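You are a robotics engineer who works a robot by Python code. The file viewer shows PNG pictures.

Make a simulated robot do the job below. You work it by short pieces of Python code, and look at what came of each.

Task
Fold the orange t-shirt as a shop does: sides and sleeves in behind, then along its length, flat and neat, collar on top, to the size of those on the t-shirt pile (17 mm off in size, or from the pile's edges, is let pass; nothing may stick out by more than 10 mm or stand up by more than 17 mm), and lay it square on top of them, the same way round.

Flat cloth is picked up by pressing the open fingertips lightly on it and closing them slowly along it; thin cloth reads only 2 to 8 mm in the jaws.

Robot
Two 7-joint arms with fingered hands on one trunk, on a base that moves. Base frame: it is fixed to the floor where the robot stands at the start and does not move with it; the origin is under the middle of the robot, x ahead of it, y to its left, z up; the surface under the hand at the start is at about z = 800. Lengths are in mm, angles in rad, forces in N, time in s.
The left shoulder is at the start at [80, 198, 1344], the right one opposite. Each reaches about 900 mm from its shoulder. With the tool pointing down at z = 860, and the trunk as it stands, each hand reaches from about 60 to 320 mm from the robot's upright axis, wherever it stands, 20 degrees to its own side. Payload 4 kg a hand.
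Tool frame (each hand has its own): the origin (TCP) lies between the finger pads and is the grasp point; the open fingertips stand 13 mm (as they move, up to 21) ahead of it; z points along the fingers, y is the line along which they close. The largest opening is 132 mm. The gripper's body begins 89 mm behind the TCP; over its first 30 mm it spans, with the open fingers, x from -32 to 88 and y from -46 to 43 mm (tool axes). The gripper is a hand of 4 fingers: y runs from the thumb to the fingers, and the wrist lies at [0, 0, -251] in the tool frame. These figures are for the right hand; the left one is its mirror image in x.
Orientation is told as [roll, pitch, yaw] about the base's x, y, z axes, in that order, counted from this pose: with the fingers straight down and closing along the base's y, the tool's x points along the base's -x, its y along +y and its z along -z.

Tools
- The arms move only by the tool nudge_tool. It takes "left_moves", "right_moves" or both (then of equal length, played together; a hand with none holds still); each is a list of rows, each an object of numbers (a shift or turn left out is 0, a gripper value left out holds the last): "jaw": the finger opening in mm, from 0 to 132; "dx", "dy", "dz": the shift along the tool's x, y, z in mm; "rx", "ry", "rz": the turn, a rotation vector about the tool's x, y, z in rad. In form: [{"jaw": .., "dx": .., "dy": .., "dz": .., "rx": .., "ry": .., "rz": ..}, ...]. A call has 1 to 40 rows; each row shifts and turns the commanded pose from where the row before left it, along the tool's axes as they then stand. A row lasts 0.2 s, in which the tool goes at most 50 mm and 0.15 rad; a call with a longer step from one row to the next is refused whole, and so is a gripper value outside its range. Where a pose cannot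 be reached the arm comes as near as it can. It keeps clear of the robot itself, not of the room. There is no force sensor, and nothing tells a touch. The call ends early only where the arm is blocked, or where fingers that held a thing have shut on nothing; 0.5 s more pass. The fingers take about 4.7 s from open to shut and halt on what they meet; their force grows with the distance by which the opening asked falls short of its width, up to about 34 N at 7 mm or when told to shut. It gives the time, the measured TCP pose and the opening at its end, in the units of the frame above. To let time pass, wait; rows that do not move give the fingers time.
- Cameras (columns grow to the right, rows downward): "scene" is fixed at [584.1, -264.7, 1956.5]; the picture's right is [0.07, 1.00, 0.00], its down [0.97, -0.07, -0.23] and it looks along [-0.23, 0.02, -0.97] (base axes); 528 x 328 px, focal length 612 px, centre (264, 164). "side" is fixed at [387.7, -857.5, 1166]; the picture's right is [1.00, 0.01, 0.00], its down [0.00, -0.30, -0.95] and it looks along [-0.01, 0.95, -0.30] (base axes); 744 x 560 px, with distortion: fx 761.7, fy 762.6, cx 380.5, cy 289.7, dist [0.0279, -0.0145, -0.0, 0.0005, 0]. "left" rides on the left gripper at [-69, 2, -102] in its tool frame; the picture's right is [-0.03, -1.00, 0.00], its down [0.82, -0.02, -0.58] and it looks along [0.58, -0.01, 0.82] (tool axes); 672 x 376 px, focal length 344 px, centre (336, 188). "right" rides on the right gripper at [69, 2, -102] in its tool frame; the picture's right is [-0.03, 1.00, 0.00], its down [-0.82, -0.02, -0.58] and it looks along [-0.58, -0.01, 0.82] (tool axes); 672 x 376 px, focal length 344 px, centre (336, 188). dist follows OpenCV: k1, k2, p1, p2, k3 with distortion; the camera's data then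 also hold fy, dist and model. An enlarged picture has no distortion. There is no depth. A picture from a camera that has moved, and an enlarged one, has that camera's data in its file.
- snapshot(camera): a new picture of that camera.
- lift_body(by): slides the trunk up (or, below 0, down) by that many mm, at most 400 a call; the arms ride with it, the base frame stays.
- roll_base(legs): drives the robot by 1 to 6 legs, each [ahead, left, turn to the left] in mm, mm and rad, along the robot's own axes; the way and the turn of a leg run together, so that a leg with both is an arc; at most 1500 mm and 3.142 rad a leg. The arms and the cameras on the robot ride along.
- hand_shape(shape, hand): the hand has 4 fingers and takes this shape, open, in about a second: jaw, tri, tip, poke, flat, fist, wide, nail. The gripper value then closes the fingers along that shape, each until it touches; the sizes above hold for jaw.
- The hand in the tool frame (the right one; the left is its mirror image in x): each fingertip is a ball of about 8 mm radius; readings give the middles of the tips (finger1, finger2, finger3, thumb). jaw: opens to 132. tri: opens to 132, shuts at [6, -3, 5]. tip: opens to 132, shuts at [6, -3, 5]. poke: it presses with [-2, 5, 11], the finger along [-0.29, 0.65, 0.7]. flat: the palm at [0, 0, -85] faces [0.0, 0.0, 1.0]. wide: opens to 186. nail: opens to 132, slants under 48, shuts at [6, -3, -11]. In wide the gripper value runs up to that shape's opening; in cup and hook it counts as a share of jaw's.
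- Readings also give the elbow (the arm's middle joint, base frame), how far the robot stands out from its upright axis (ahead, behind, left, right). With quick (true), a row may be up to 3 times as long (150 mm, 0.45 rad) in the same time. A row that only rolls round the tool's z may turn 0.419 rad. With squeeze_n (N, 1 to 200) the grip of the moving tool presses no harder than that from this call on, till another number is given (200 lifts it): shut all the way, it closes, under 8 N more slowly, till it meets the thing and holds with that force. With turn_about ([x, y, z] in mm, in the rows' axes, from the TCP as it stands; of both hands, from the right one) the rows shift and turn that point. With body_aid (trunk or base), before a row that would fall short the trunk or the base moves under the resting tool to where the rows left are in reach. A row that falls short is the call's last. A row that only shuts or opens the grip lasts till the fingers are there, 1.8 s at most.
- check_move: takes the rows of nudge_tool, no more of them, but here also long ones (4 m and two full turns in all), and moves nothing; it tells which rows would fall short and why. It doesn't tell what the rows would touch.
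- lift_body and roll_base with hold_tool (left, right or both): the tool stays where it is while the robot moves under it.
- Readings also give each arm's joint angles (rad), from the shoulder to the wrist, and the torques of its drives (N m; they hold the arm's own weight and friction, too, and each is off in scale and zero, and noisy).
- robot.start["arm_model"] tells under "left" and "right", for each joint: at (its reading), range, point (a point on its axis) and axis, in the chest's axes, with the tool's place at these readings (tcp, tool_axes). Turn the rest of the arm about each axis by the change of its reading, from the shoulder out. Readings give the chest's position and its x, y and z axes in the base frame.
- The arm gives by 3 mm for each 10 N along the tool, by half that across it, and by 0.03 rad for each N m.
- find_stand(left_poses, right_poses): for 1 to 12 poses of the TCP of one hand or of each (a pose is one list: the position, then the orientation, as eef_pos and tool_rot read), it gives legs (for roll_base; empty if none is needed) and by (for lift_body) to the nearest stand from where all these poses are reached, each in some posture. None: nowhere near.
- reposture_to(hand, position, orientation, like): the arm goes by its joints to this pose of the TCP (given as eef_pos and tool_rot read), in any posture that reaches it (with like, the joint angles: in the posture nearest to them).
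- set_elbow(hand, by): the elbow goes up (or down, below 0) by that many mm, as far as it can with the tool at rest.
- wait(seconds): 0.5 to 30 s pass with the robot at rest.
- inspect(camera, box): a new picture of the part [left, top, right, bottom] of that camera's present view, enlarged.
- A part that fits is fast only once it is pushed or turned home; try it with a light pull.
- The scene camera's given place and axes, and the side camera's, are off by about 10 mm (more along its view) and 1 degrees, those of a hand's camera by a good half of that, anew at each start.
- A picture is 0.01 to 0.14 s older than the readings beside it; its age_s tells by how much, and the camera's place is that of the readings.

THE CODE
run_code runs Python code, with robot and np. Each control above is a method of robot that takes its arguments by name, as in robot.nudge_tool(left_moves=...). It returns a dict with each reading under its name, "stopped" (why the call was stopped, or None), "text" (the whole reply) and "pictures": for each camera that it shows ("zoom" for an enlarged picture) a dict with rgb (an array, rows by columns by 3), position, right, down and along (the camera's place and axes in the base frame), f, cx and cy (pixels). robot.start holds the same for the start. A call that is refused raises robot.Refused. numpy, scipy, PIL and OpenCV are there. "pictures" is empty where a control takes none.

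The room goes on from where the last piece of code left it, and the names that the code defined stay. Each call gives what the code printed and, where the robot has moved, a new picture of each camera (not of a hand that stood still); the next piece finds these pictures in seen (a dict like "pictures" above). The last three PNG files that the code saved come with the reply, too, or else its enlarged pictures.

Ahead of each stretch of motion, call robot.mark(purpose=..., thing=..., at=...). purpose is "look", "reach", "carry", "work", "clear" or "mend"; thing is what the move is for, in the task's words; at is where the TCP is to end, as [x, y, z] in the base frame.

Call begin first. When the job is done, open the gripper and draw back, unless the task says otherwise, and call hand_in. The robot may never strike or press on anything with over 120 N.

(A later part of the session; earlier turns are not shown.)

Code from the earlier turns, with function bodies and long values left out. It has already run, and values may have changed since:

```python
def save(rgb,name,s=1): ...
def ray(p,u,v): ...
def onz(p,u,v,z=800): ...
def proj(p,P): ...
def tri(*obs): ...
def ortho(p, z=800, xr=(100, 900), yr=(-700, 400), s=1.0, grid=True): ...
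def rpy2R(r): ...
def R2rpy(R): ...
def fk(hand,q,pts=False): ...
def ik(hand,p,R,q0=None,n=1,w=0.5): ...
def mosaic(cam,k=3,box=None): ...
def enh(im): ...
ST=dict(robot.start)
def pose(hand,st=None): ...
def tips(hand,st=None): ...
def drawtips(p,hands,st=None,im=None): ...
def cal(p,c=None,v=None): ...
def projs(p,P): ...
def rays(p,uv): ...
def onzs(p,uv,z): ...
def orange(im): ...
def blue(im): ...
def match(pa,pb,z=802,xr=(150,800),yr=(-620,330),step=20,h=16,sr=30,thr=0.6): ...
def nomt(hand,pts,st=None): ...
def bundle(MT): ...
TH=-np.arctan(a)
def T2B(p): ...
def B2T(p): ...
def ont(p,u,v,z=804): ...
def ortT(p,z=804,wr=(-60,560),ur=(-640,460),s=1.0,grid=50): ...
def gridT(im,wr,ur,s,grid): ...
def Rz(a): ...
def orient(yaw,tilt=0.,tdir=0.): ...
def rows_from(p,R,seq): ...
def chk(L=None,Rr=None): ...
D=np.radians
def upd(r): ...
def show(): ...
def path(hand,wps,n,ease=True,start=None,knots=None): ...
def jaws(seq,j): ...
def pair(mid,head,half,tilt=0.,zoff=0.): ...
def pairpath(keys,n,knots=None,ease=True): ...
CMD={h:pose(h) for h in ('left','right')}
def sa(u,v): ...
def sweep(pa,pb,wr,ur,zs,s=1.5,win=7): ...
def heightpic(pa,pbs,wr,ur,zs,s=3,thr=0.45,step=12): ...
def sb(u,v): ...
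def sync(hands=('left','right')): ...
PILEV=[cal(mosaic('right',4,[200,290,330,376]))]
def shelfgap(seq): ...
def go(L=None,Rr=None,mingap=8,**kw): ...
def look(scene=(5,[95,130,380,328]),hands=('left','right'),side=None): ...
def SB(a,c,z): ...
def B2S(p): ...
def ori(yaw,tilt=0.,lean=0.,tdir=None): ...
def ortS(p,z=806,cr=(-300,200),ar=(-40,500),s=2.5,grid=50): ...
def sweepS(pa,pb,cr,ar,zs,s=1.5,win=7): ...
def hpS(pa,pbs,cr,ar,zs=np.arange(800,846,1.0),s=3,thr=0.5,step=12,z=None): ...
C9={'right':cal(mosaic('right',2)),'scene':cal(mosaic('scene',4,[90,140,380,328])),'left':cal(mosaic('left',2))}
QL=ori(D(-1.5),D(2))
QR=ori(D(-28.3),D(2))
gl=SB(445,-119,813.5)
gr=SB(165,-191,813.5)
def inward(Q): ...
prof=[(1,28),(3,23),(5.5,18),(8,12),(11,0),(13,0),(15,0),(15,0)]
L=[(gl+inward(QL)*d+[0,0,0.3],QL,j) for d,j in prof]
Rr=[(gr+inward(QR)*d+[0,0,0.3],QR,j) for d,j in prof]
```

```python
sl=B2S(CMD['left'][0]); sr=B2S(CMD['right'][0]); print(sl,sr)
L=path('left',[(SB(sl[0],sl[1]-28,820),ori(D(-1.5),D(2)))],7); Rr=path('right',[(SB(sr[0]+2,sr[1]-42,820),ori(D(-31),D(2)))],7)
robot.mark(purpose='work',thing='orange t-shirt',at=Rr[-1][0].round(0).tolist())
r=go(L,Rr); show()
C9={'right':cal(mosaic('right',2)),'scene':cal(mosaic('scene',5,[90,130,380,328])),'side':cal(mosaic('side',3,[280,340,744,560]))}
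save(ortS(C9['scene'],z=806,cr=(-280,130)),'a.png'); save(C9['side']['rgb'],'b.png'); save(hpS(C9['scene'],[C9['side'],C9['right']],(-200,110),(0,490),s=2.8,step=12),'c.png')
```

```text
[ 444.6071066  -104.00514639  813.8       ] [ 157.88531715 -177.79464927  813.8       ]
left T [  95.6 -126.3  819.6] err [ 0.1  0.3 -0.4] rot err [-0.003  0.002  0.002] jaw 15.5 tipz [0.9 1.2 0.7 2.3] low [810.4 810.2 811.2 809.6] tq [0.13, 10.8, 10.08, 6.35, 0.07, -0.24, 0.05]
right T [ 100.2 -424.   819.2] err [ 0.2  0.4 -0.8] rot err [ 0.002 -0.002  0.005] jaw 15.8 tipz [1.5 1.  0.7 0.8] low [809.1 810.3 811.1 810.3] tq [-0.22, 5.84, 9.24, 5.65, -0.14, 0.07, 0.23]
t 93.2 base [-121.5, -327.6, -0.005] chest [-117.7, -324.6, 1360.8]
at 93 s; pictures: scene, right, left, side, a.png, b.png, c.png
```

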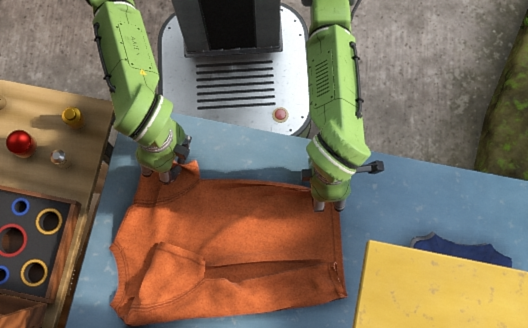

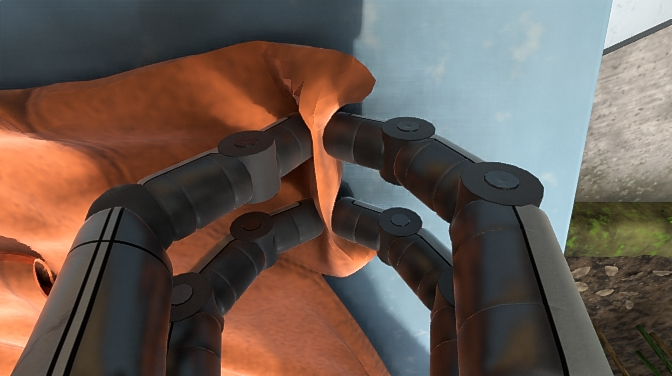

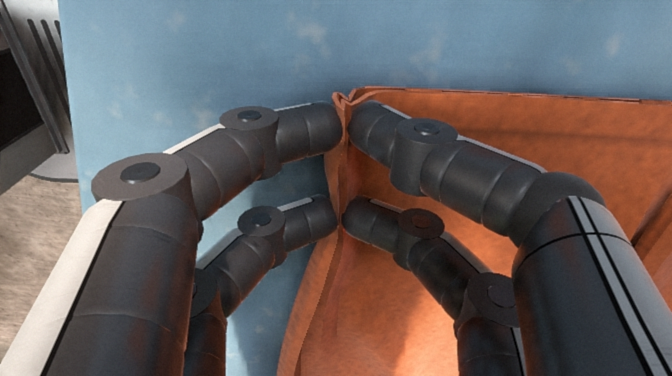

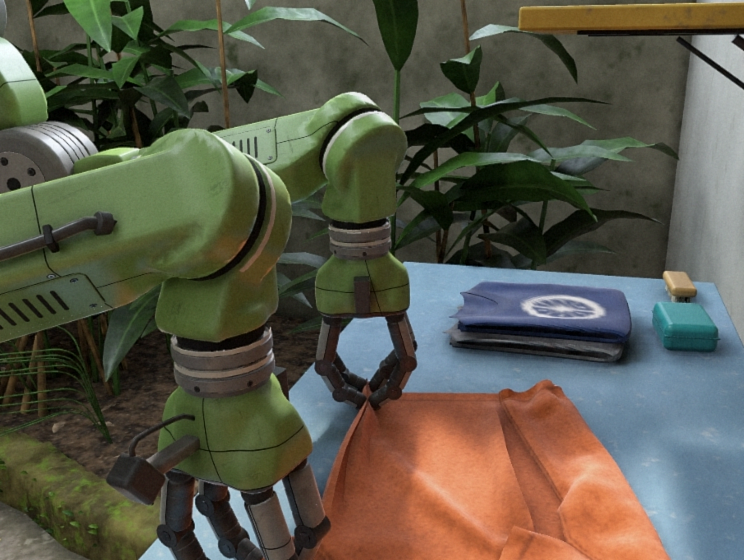

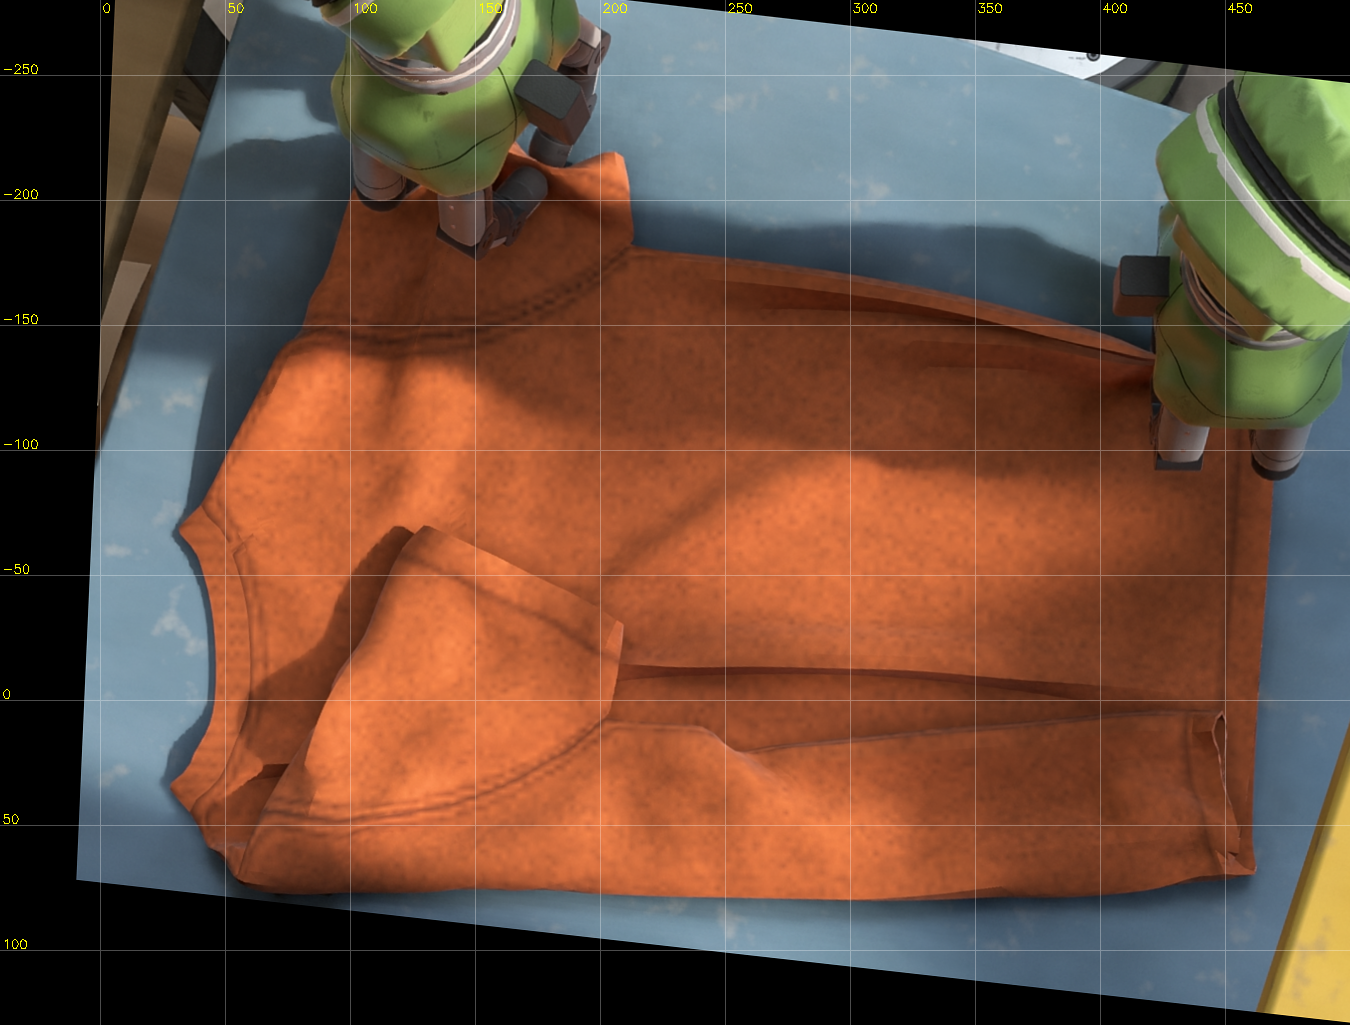

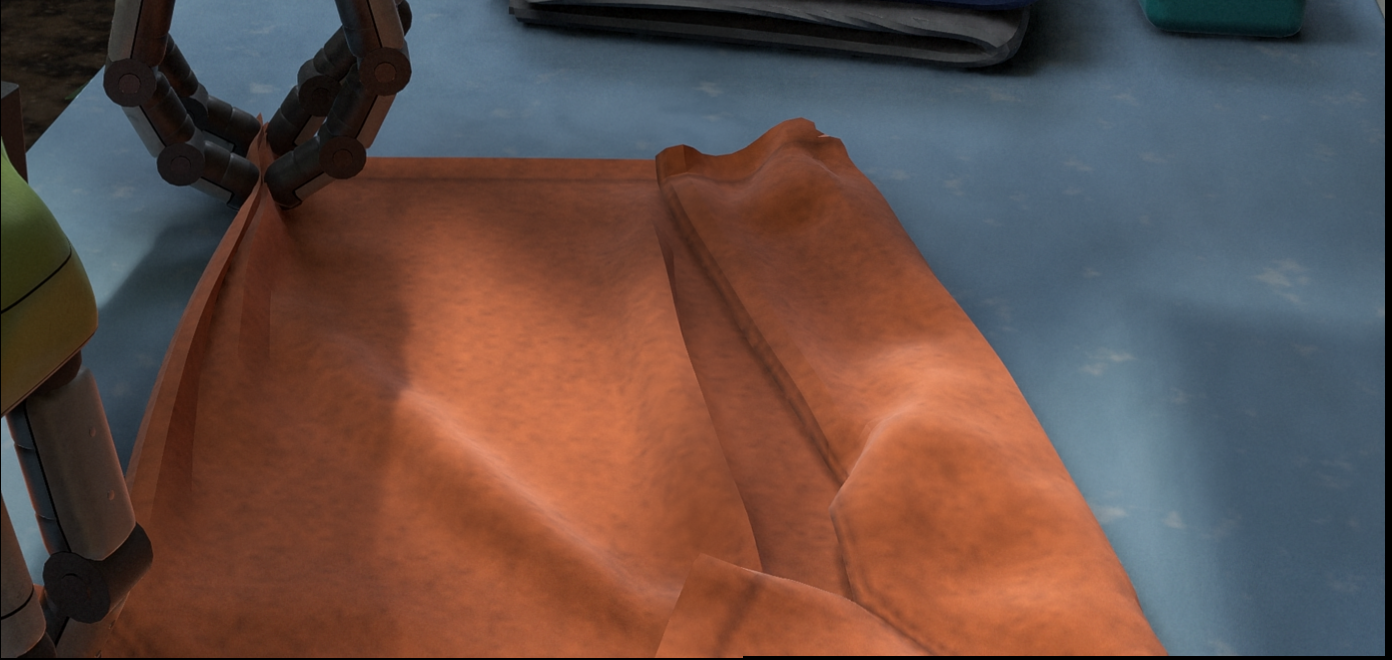

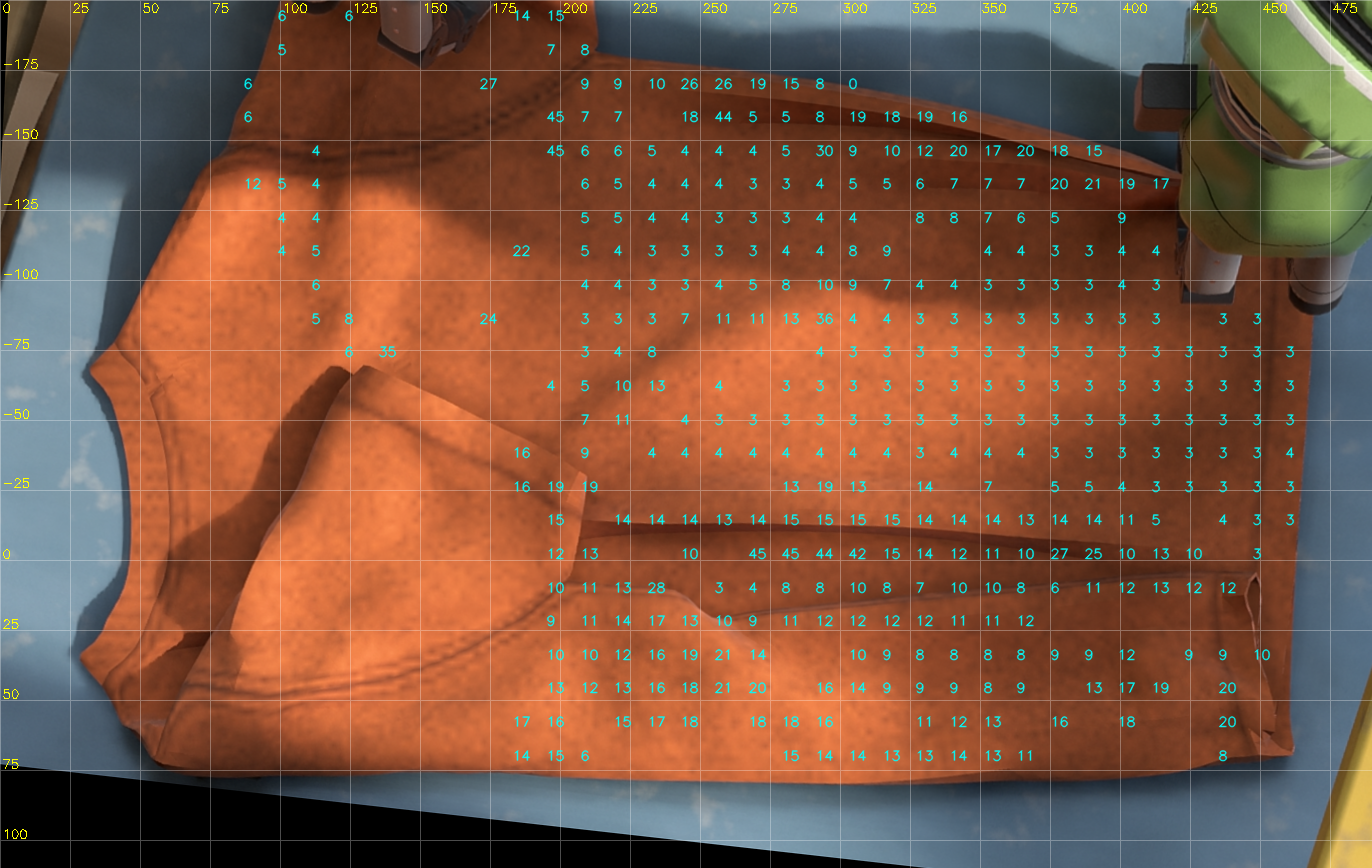

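```python
sl=B2S(CMD['left'][0]); sr=B2S(CMD['right'][0]); n=18
t=np.arange(1,n+1)/n; t=0.4*t+0.6*(3*t**2-2*t**3); ph=np.pi*t
def arc(s,a1,c1,z1,h,x,p):
    return SB(s[0]+(a1-s[0])*x,(s[1]+c1)/2-(c1-s[1])/2*np.cos(p),s[2]+(z1-s[2])*x+h*np.sin(p))
L=[(arc(sl,443,-76,826,22,x,p),ori(D(-1.5),D(2-17*x))) for x,p in zip(t,ph)]
Rr=[(arc(sr,161,6,832,88,x,p),ori(D(-31*np.cos(p)),D(2-9*x),D(22*np.sin(p)))) for x,p in zip(t,ph)]
print([round(np.linalg.norm(a[0]-b[0])) for a,b in zip(L,Rr)],np.linalg.norm(CMD['left'][0]-CMD['right'][0]))
go(L,Rr,dry=True)
```

```text
[298, 298, 297, 296, 295, 294, 293, 292, 292, 292, 292, 293, 293, 294, 294, 294, 294, 294] 297.94881138416577
shelf gap 28
shelf gap 150
left_moves 18 6.4 0.021
right_moves 18 25.5 0.126
right hand would fall short: row 17 (row 17: the arm is stretched; short by 9.0 mm and 0.035 rad; the last pose is in reach with the trunk moved by -50.0 mm; with body_aid the robot looks for a place from which the rows are in reach)
at 93 s; pictures: scene, side
```

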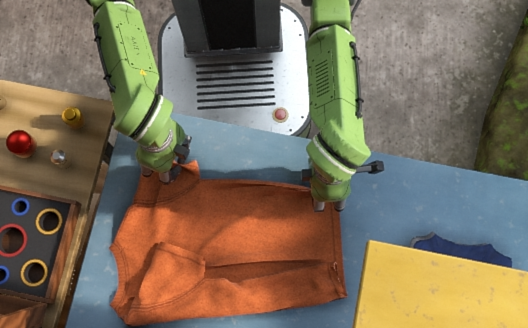

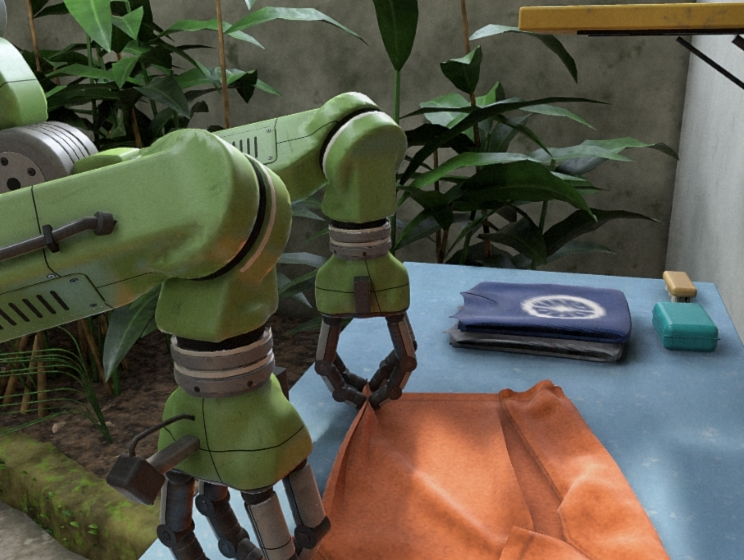

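```python
L=[(arc(sl,443,-80,826,22,x,p),ori(D(-1.5),D(2-17*x))) for x,p in zip(t,ph)]
Rr=[(arc(sr,161,0,834,86,x,p),ori(D(-31*np.cos(p)),D(2),D(22*np.sin(p)))) for x,p in zip(t,ph)]
robot.mark(purpose='work',thing='orange t-shirt',at=Rr[-1][0].round(0).tolist())
r=go(L,Rr); show()
C9={'right':cal(mosaic('right',2)),'left':cal(mosaic('left',2)),'scene':cal(mosaic('scene',5,[90,130,380,328])),'side':cal(mosaic('side',3,[280,340,744,560]))}
save(ortS(C9['scene'],z=808,cr=(-200,130)),'a.png'); save(np.vstack([ortS(C9[k],z=807,cr=(-170,110),s=2) for k in ('side','left','right')]),'b.png')
```

```text
left T [ 145.9 -110.8  825.8] err [ 0.7  1.  -0.2] rot err [-0.    -0.004  0.002] jaw 15.5 tipz [-0.2  1.2  0.7  1.7] low [819.9 818.7 815.3 814. ] tq [-0.45, 16.22, 12.0, 6.3, 0.05, 0.09, 0.04]
right T [ 309.5 -355.6  833.2] err [ 0.6 -0.3 -0.8] rot err [-0.004 -0.004 -0.001] jaw 15.5 tipz [0.4 1.  0.7 2.1] low [825.  823.5 824.3 823.8] tq [-0.39, 15.58, 12.98, 5.87, -0.2, 0.03, 0.18]
t 97.4 base [-121.5, -327.6, -0.005] chest [-115.6, -324.4, 1360.8]
at 98 s; pictures: scene, right, left, side, a.png, b.png
```

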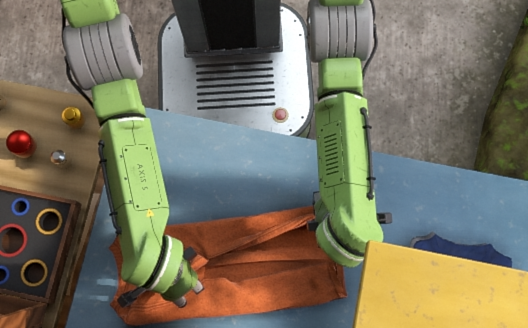

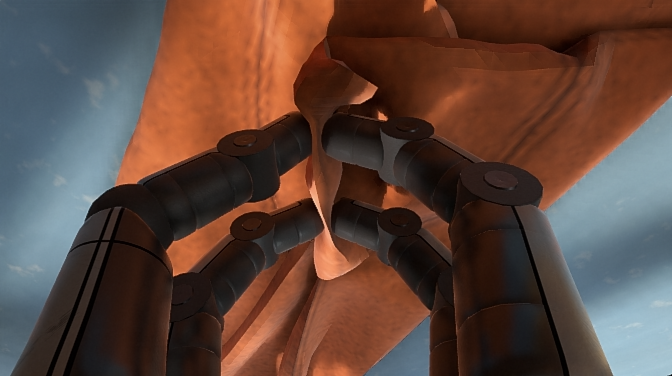

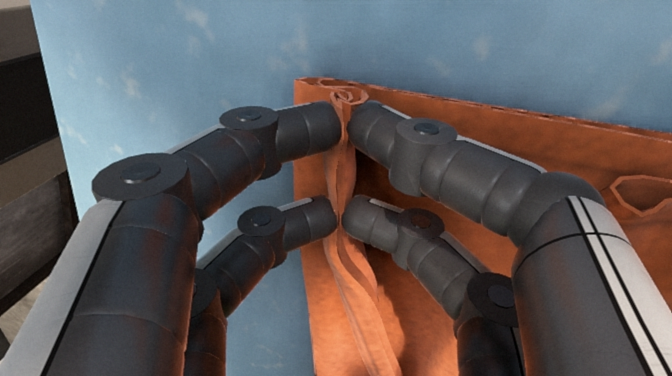

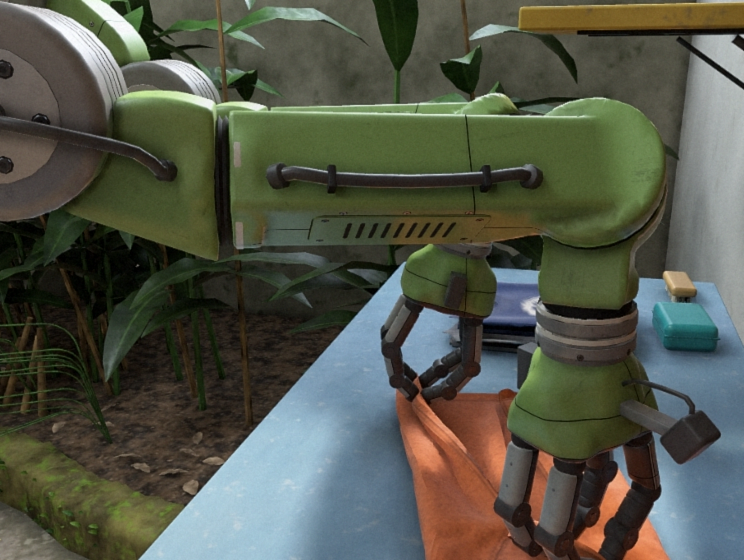

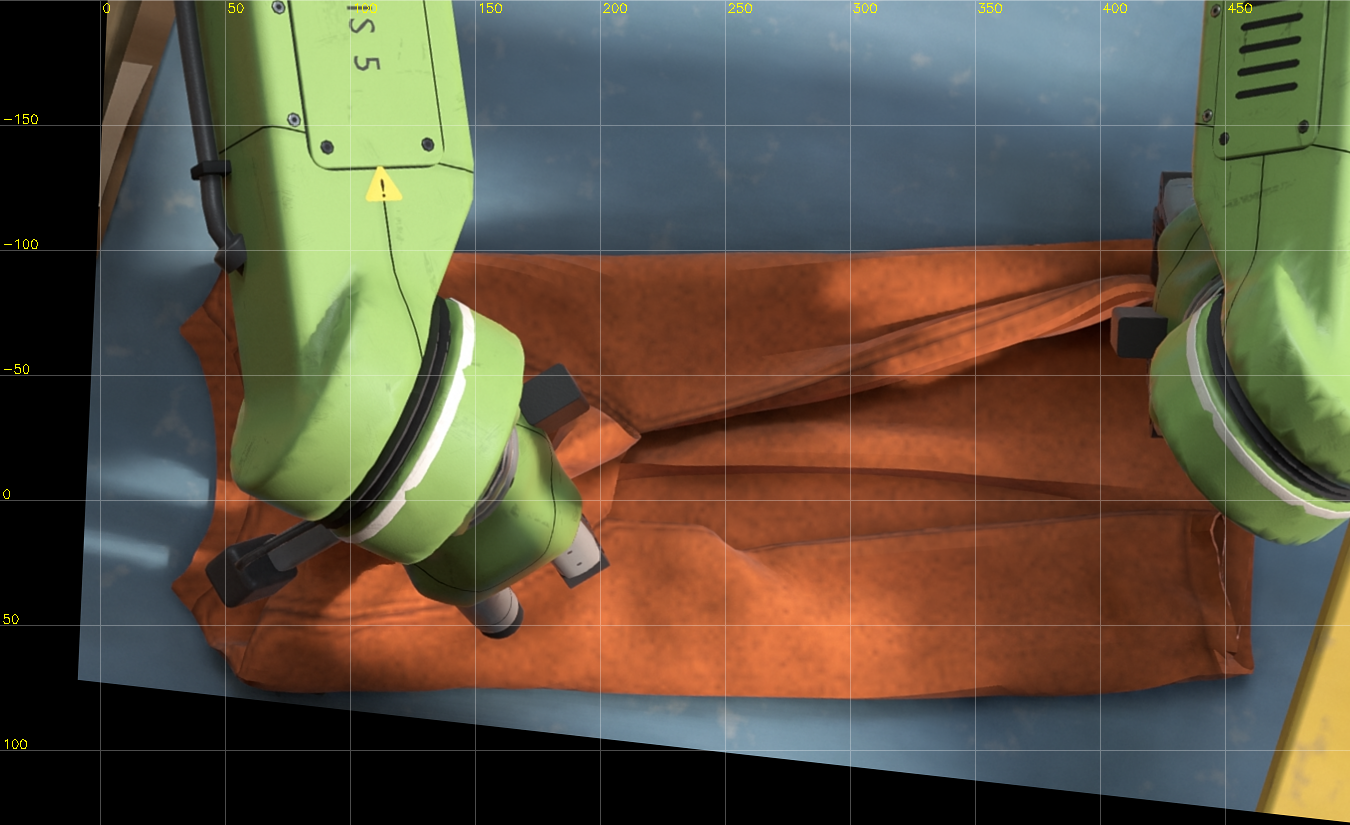

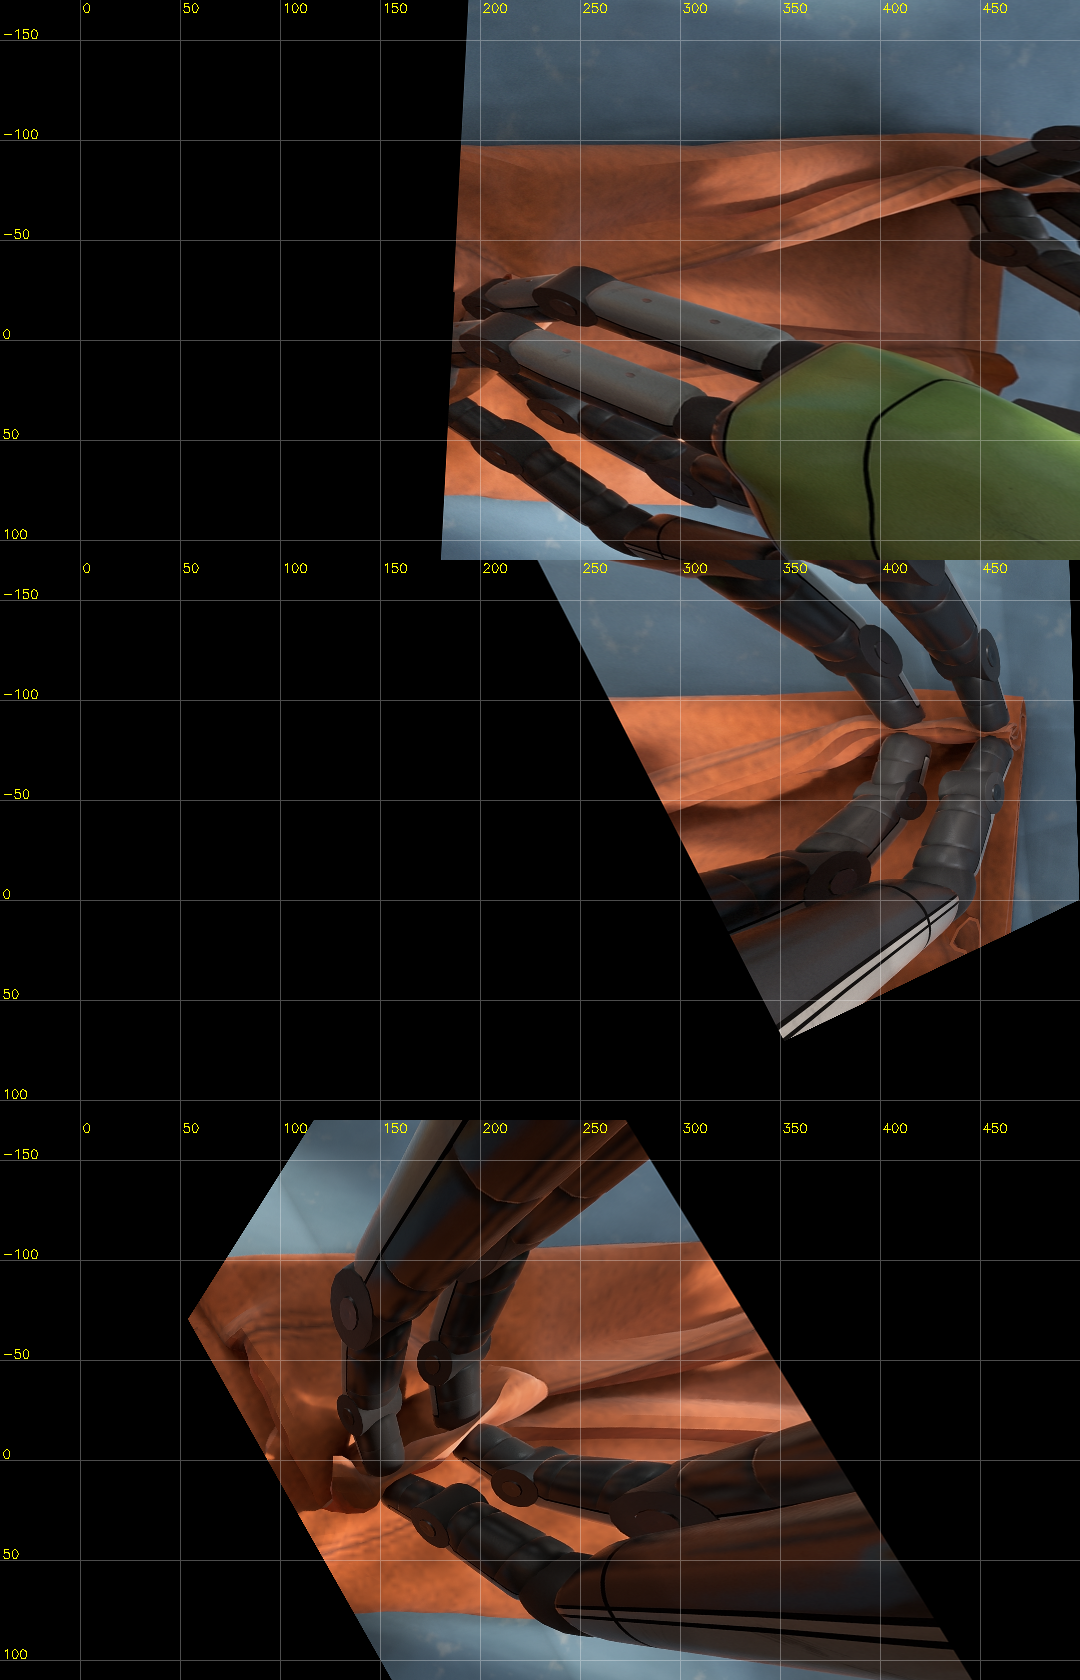

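```python
pl,Ql=CMD['left']; pr,Qr=CMD['right']
L=[(pl+inward(Ql)*d+[0,0,z],Ql,j) for d,z,j in [(2,0,20),(5,0,26),(10,1,32),(19,2,32),(30,3,32),(42,5,32)]]
Rr=[(pr+inward(Qr)*d+[0,0,z],Qr,j) for d,z,j in [(2,0,20),(5,0,26),(10,0,32),(19,0,32),(31,1,32),(44,4,32)]]
L+=jaws(path('left',[(SB(452,-36,858),ori(D(-6),D(0))),(SB(520,-75,880),ori(D(-25),D(6)))],12,start=L[-1][:2]),32)
Rr+=jaws(path('right',[(Rr[-1][0]+inward(Qr)*4+[0,0,35],Qr),(SB(235,-60,895),ori(D(5),D(3))),(SB(290,-175,895),ori(D(-25),D(3)))],12,start=Rr[-1][:2]),32)
go(L,Rr,dry=True)
```

```text
shelf gap 5
shelf gap 169
left_moves 18 14.8 0.069
right_moves 18 36.7 0.119
every row is in reach
at 98 s; pictures: scene, side
```

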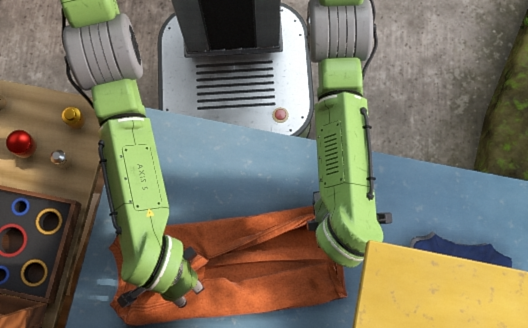

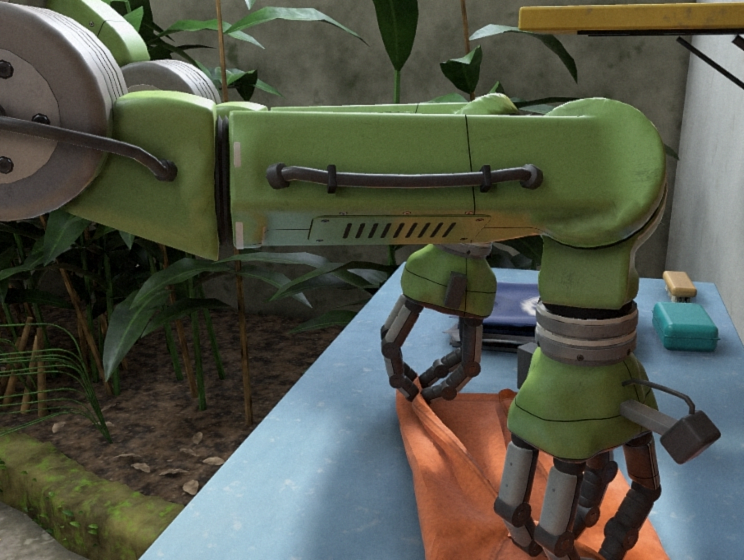

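```python
def virt(seq,stand,zc):
    """poses as they would be seen from the present stand; stand=(w,u,heading in table axes)"""
    b=T2B([stand[0],stand[1],0]); hb=TH+D(stand[2]); cx,cy,ch=ST['robot x, y, heading']
    Rm=Rz(ch-hb); dz=ST['chest position'][2]-zc
    return [(Rm@(s[0]-b)+[cx,cy,dz],Rm@s[1]) for s in seq]
def vchk(L,Rr,stand,zc,pre=True):
    l,r_=virt(L,stand,zc),virt(Rr,stand,zc)
    if pre:
        l=[(l[0][0]+[0,60,20],l[0][1])]+l; r_=[(r_[0][0]+[0,-60,20],r_[0][1])]+r_
    t=chk(l,r_)['text']; return t.split('\nleft fingertips')[0]
def hemfold(half=55,c0=-11,lean0=-12,lean1=10,h=105,n=9):
    L=[];Rr=[]
    for x in np.linspace(0,1,n):
        a=435+(75-435)*(0.5-0.5*np.cos(np.pi*x)); z=814+14*x+h*np.sin(np.pi*x)
        ln=D(np.interp(x,[0,0.15,0.4,1],[0,lean0,0,lean1]))
        L.append((SB(a,c0+half,z),ori(D(-90),0,ln))); Rr.append((SB(a,c0-half,z),ori(D(-90),0,ln)))
    return L,Rr
HL,HR=hemfold(); print(shelfgap(HL))
for st in [(-170,-60,-45),(-170,-20,-55),(-170,-120,-35),(-180,-80,-50),(-200,-100,-40)]:
    for zc in (1360,1300):
        print(st,zc,vchk(HL,HR,st,zc)[:420])
```

```text
[37, 22, 25, 53, 107, 163, 211, 242, 255]
(-170, -60, -45) 1360 every row is in reach
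(-170, -60, -45) 1300 every row is in reach
(-170, -20, -55) 1360 every row is in reach
(-170, -20, -55) 1300 every row is in reach
(-170, -120, -35) 1360 left hand would fall short: row 3 (row 3: the arm would meet the other arm; short by 36.0 mm and 0.14 rad; another posture of the arm reaches the last pose; with body_aid the robot looks for a place from which the rows are in reach)
right hand would fall short: row 2, 3 (row 2: the arm would meet the other arm; short by 9.0 mm and 0.0 rad; another posture of the arm reaches the last pose; with body_aid the robot look
(-170, -120, -35) 1300 left hand would fall short: row 3 (row 3: the arm would meet the other arm; short by 37.0 mm and 0.157 rad; another posture of the arm reaches the last pose; with body_aid the robot looks for a place from which the rows are in reach)
right hand would fall short: row 2, 3 (row 2: the arm would meet the other arm; short by 9.0 mm and 0.0 rad; another posture of the arm reaches the last pose; with body_aid the robot loo
(-180, -80, -50) 1360 every row is in reach
(-180, -80, -50) 1300 every row is in reach
(-200, -100, -40) 1360 left hand would fall short: row 3 (row 3: the arm would meet the other arm; short by 37.0 mm and 0.157 rad; another posture of the arm reaches the last pose; with body_aid the robot looks for a place from which the rows are in reach)
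right hand would fall short: row 2, 3 (row 2: the arm would meet the other arm; short by 11.0 mm and 0.0 rad; another posture of the arm reaches the last pose; with body_aid the robot lo
(-200, -100, -40) 1300 left hand would fall short: row 3 (row 3: the arm would meet the other arm; short by 37.0 mm and 0.157 rad; another posture of the arm reaches the last pose; with body_aid the robot looks for a place from which the rows are in reach)
right hand would fall short: row 2, 3 (row 2: the arm would meet the other arm; short by 11.0 mm and 0.0 rad; another posture of the arm reaches the last pose; with body_aid the robot lo
at 98 s; pictures: scene, side
```

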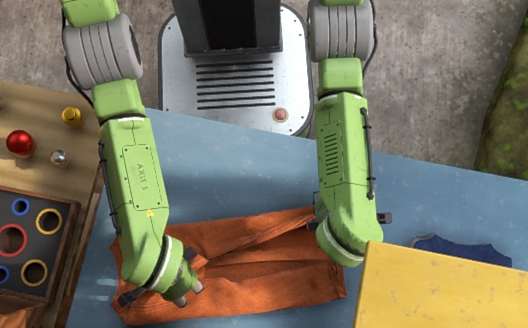

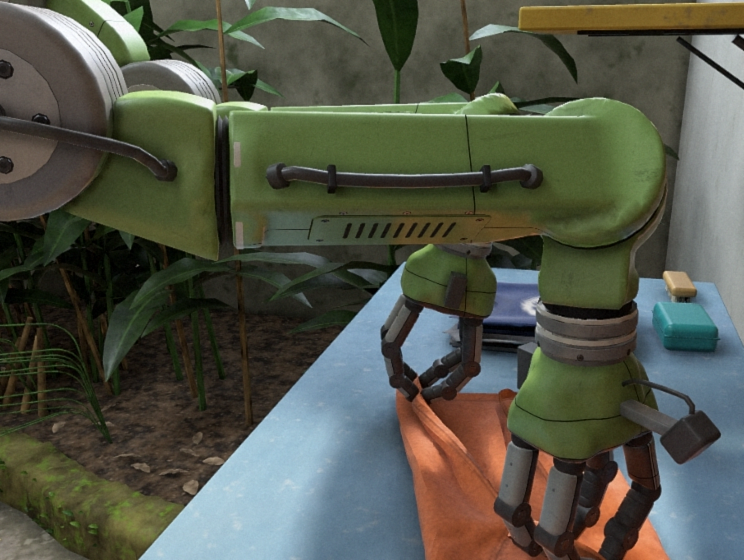

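```python
L=[(pl+inward(Ql)*d+[0,0,z],ori(D(-1.5),D(tl)),j) for d,z,j,tl in [(2,0,20,-14),(5,0,26,-12),(10,0,32,-9),(19,1,32,-6),(30,3,32,-3),(42,6,32,0)]]
L+=jaws(path('left',[(SB(452,-38,858),ori(D(-6),D(5))),(SB(520,-75,880),ori(D(-30),D(6)))],12,start=L[-1][:2]),32)
robot.mark(purpose='clear',thing='orange t-shirt',at=Rr[-1][0].round(0).tolist())
r=go(L,Rr); show()
C9={'right':cal(mosaic('right',2)),'left':cal(mosaic('left',2)),'scene':cal(mosaic('scene',5,[90,170,380,328])),'side':cal(mosaic('side',3,[280,340,744,560]))}
save(ortS(C9['scene'],z=808,cr=(-150,120),s=2.8),'a.png'); save(C9['side']['rgb'],'b.png'); save(hpS(C9['scene'],[C9['side'],C9['right'],C9['left']],(-125,100),(0,490),s=3,step=11),'c.png')
```

```text
left T [126.2 -36.5 879.2] err [-0.1  0.8 -0.8] rot err [-0.002 -0.003  0.005] jaw 31.7 tipz [5.6 5.5 6.5 4.9] low [864.3 862.6 866.  869.5] tq [-0.51, 12.56, 11.63, 6.49, -0.01, -0.09, 0.05]
right T [ 102.9 -286.8  893.7] err [ 0.4 -0.1 -1.3] rot err [-0.003 -0.     0.002] jaw 30.6 tipz [4.5 6.1 5.5 5.6] low [879.7 878.8 881.7 880.9] tq [-0.12, 10.17, 11.62, 5.29, -0.08, -0.05, 0.22]
t 102.7 base [-121.5, -327.6, -0.005] chest [-117.3, -323.8, 1364.2]
at 103 s; pictures: scene, right, left, side, a.png, b.png, c.png
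```

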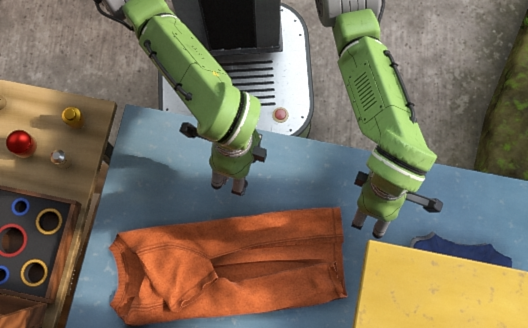

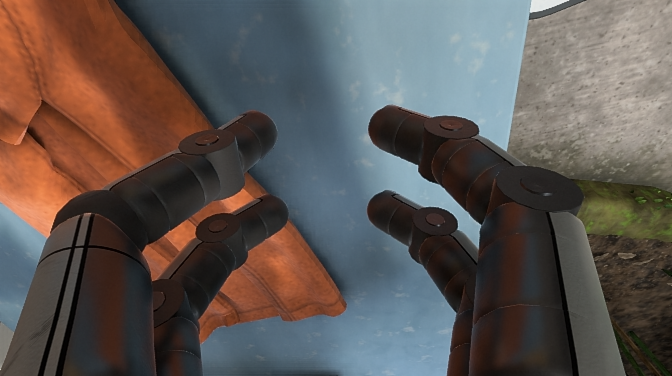

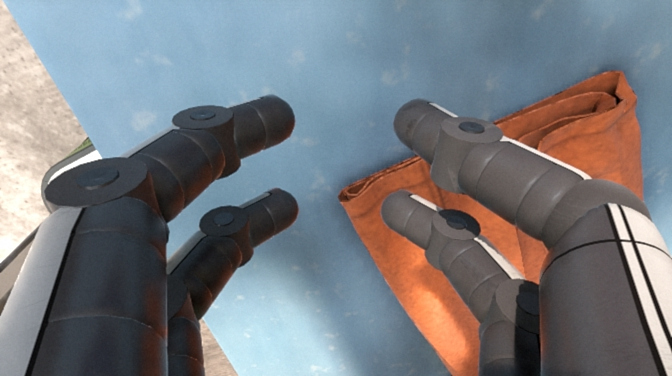

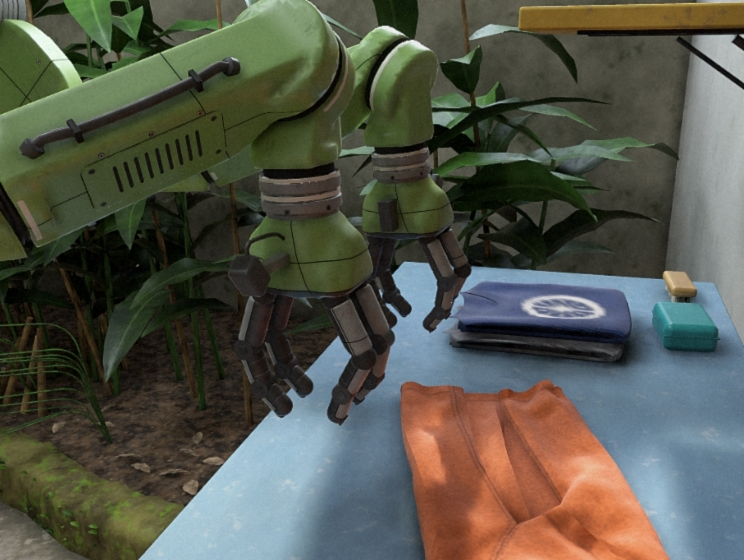

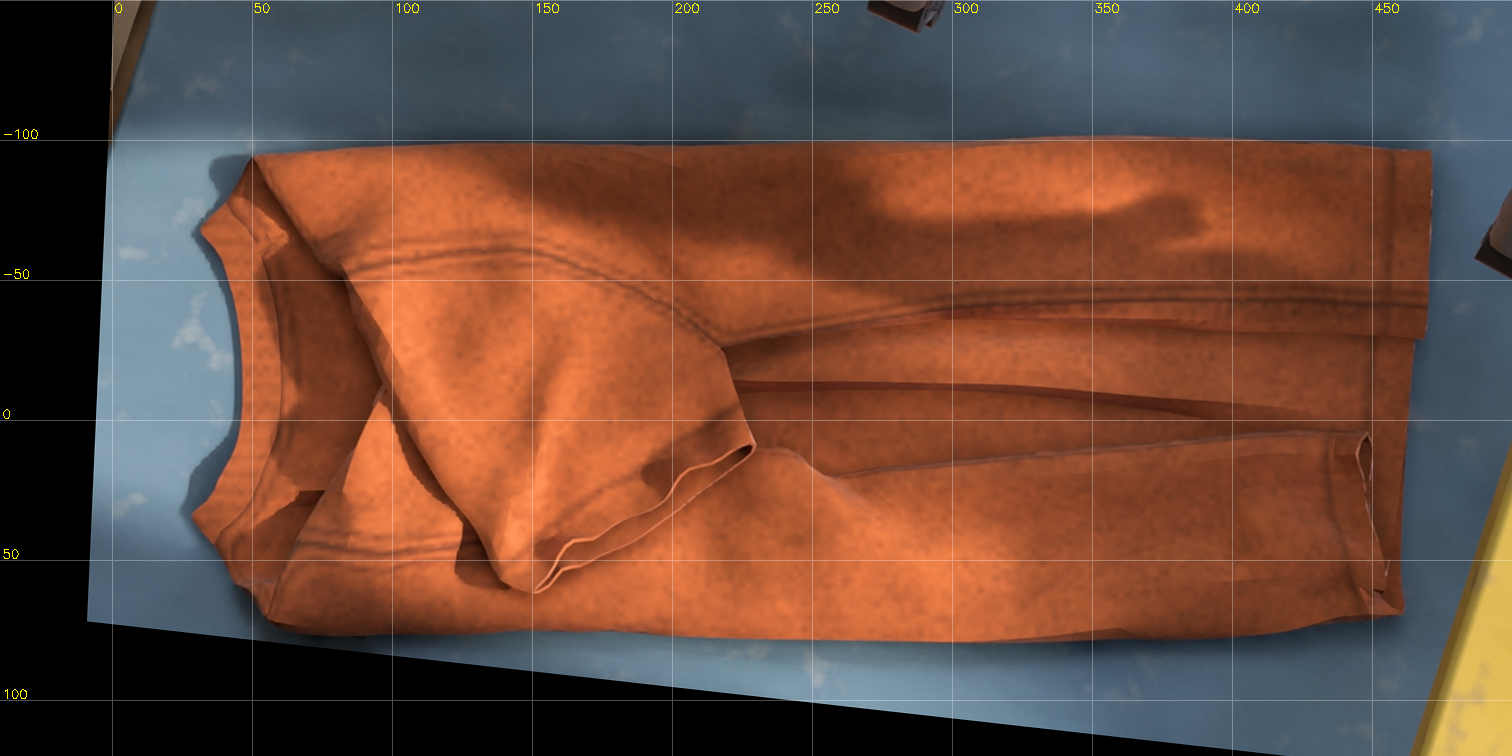

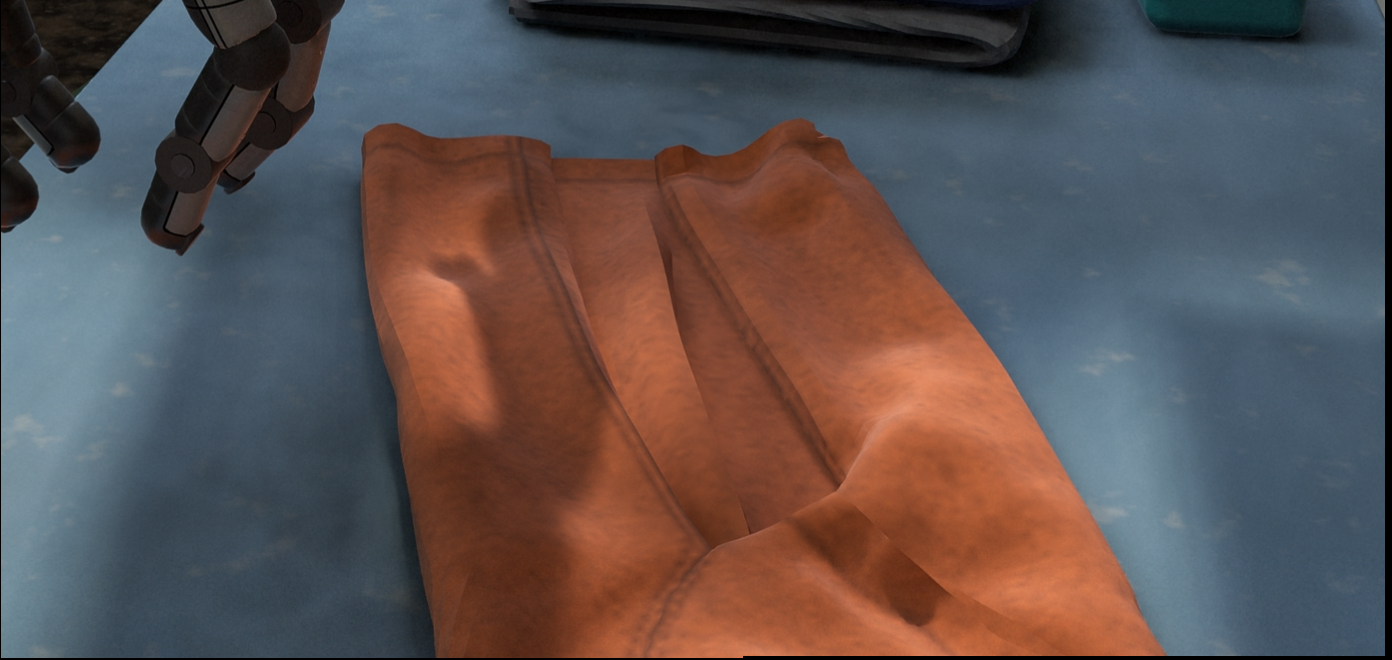

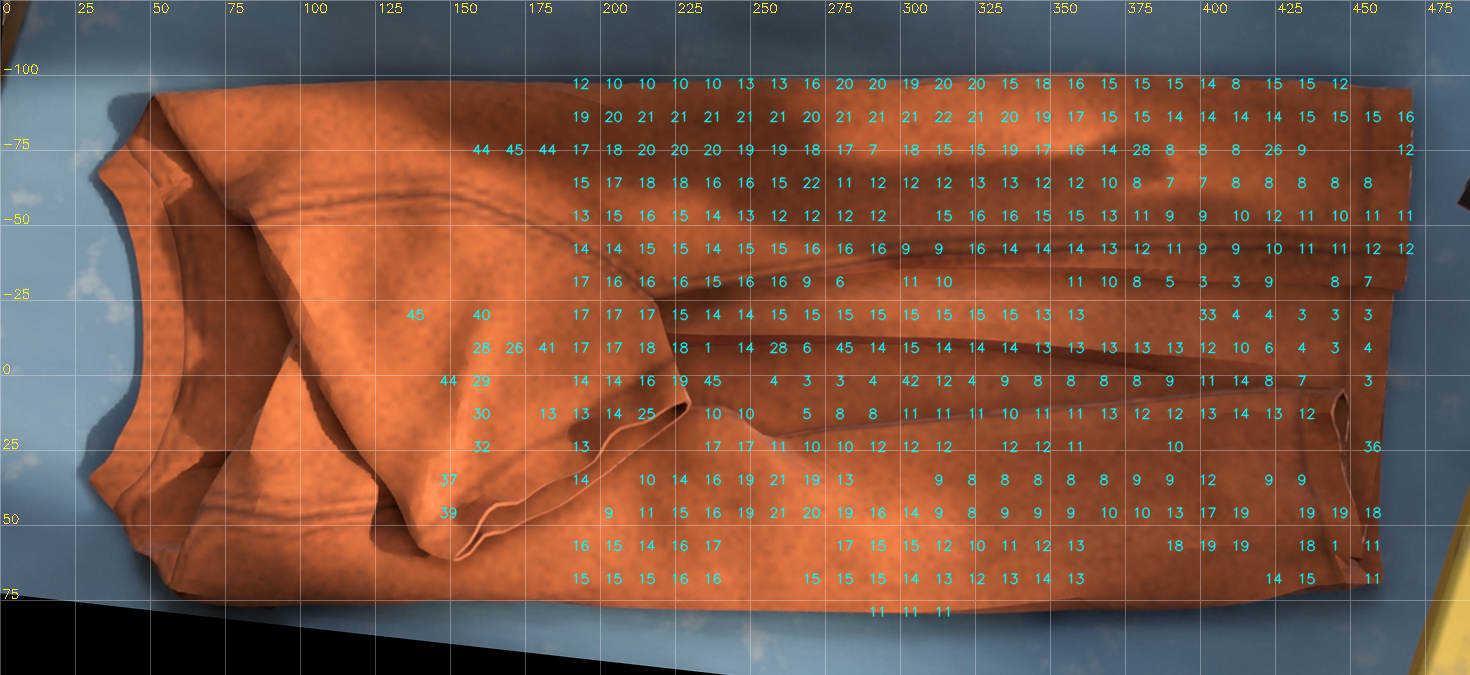

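```python
a=robot.inspect(camera='scene',box=[125,255,235,323]); save(a['pictures']['zoom']['rgb'],'a.png',2)
PS=cal(mosaic('side',6,[436,270,646,372])); save(PS['rgb'],'b.png')
PC=cal(mosaic('scene',6,[395,220,525,280]))
save(np.vstack([ortT(PS,z=838,wr=(110,400),ur=(10,270),s=3,grid=25),ortT(PILEV[0],z=838,wr=(110,400),ur=(10,270),s=3,grid=25)]),'c.png')
```

```text
at 103 s; pictures: a.png, b.png, c.png
```

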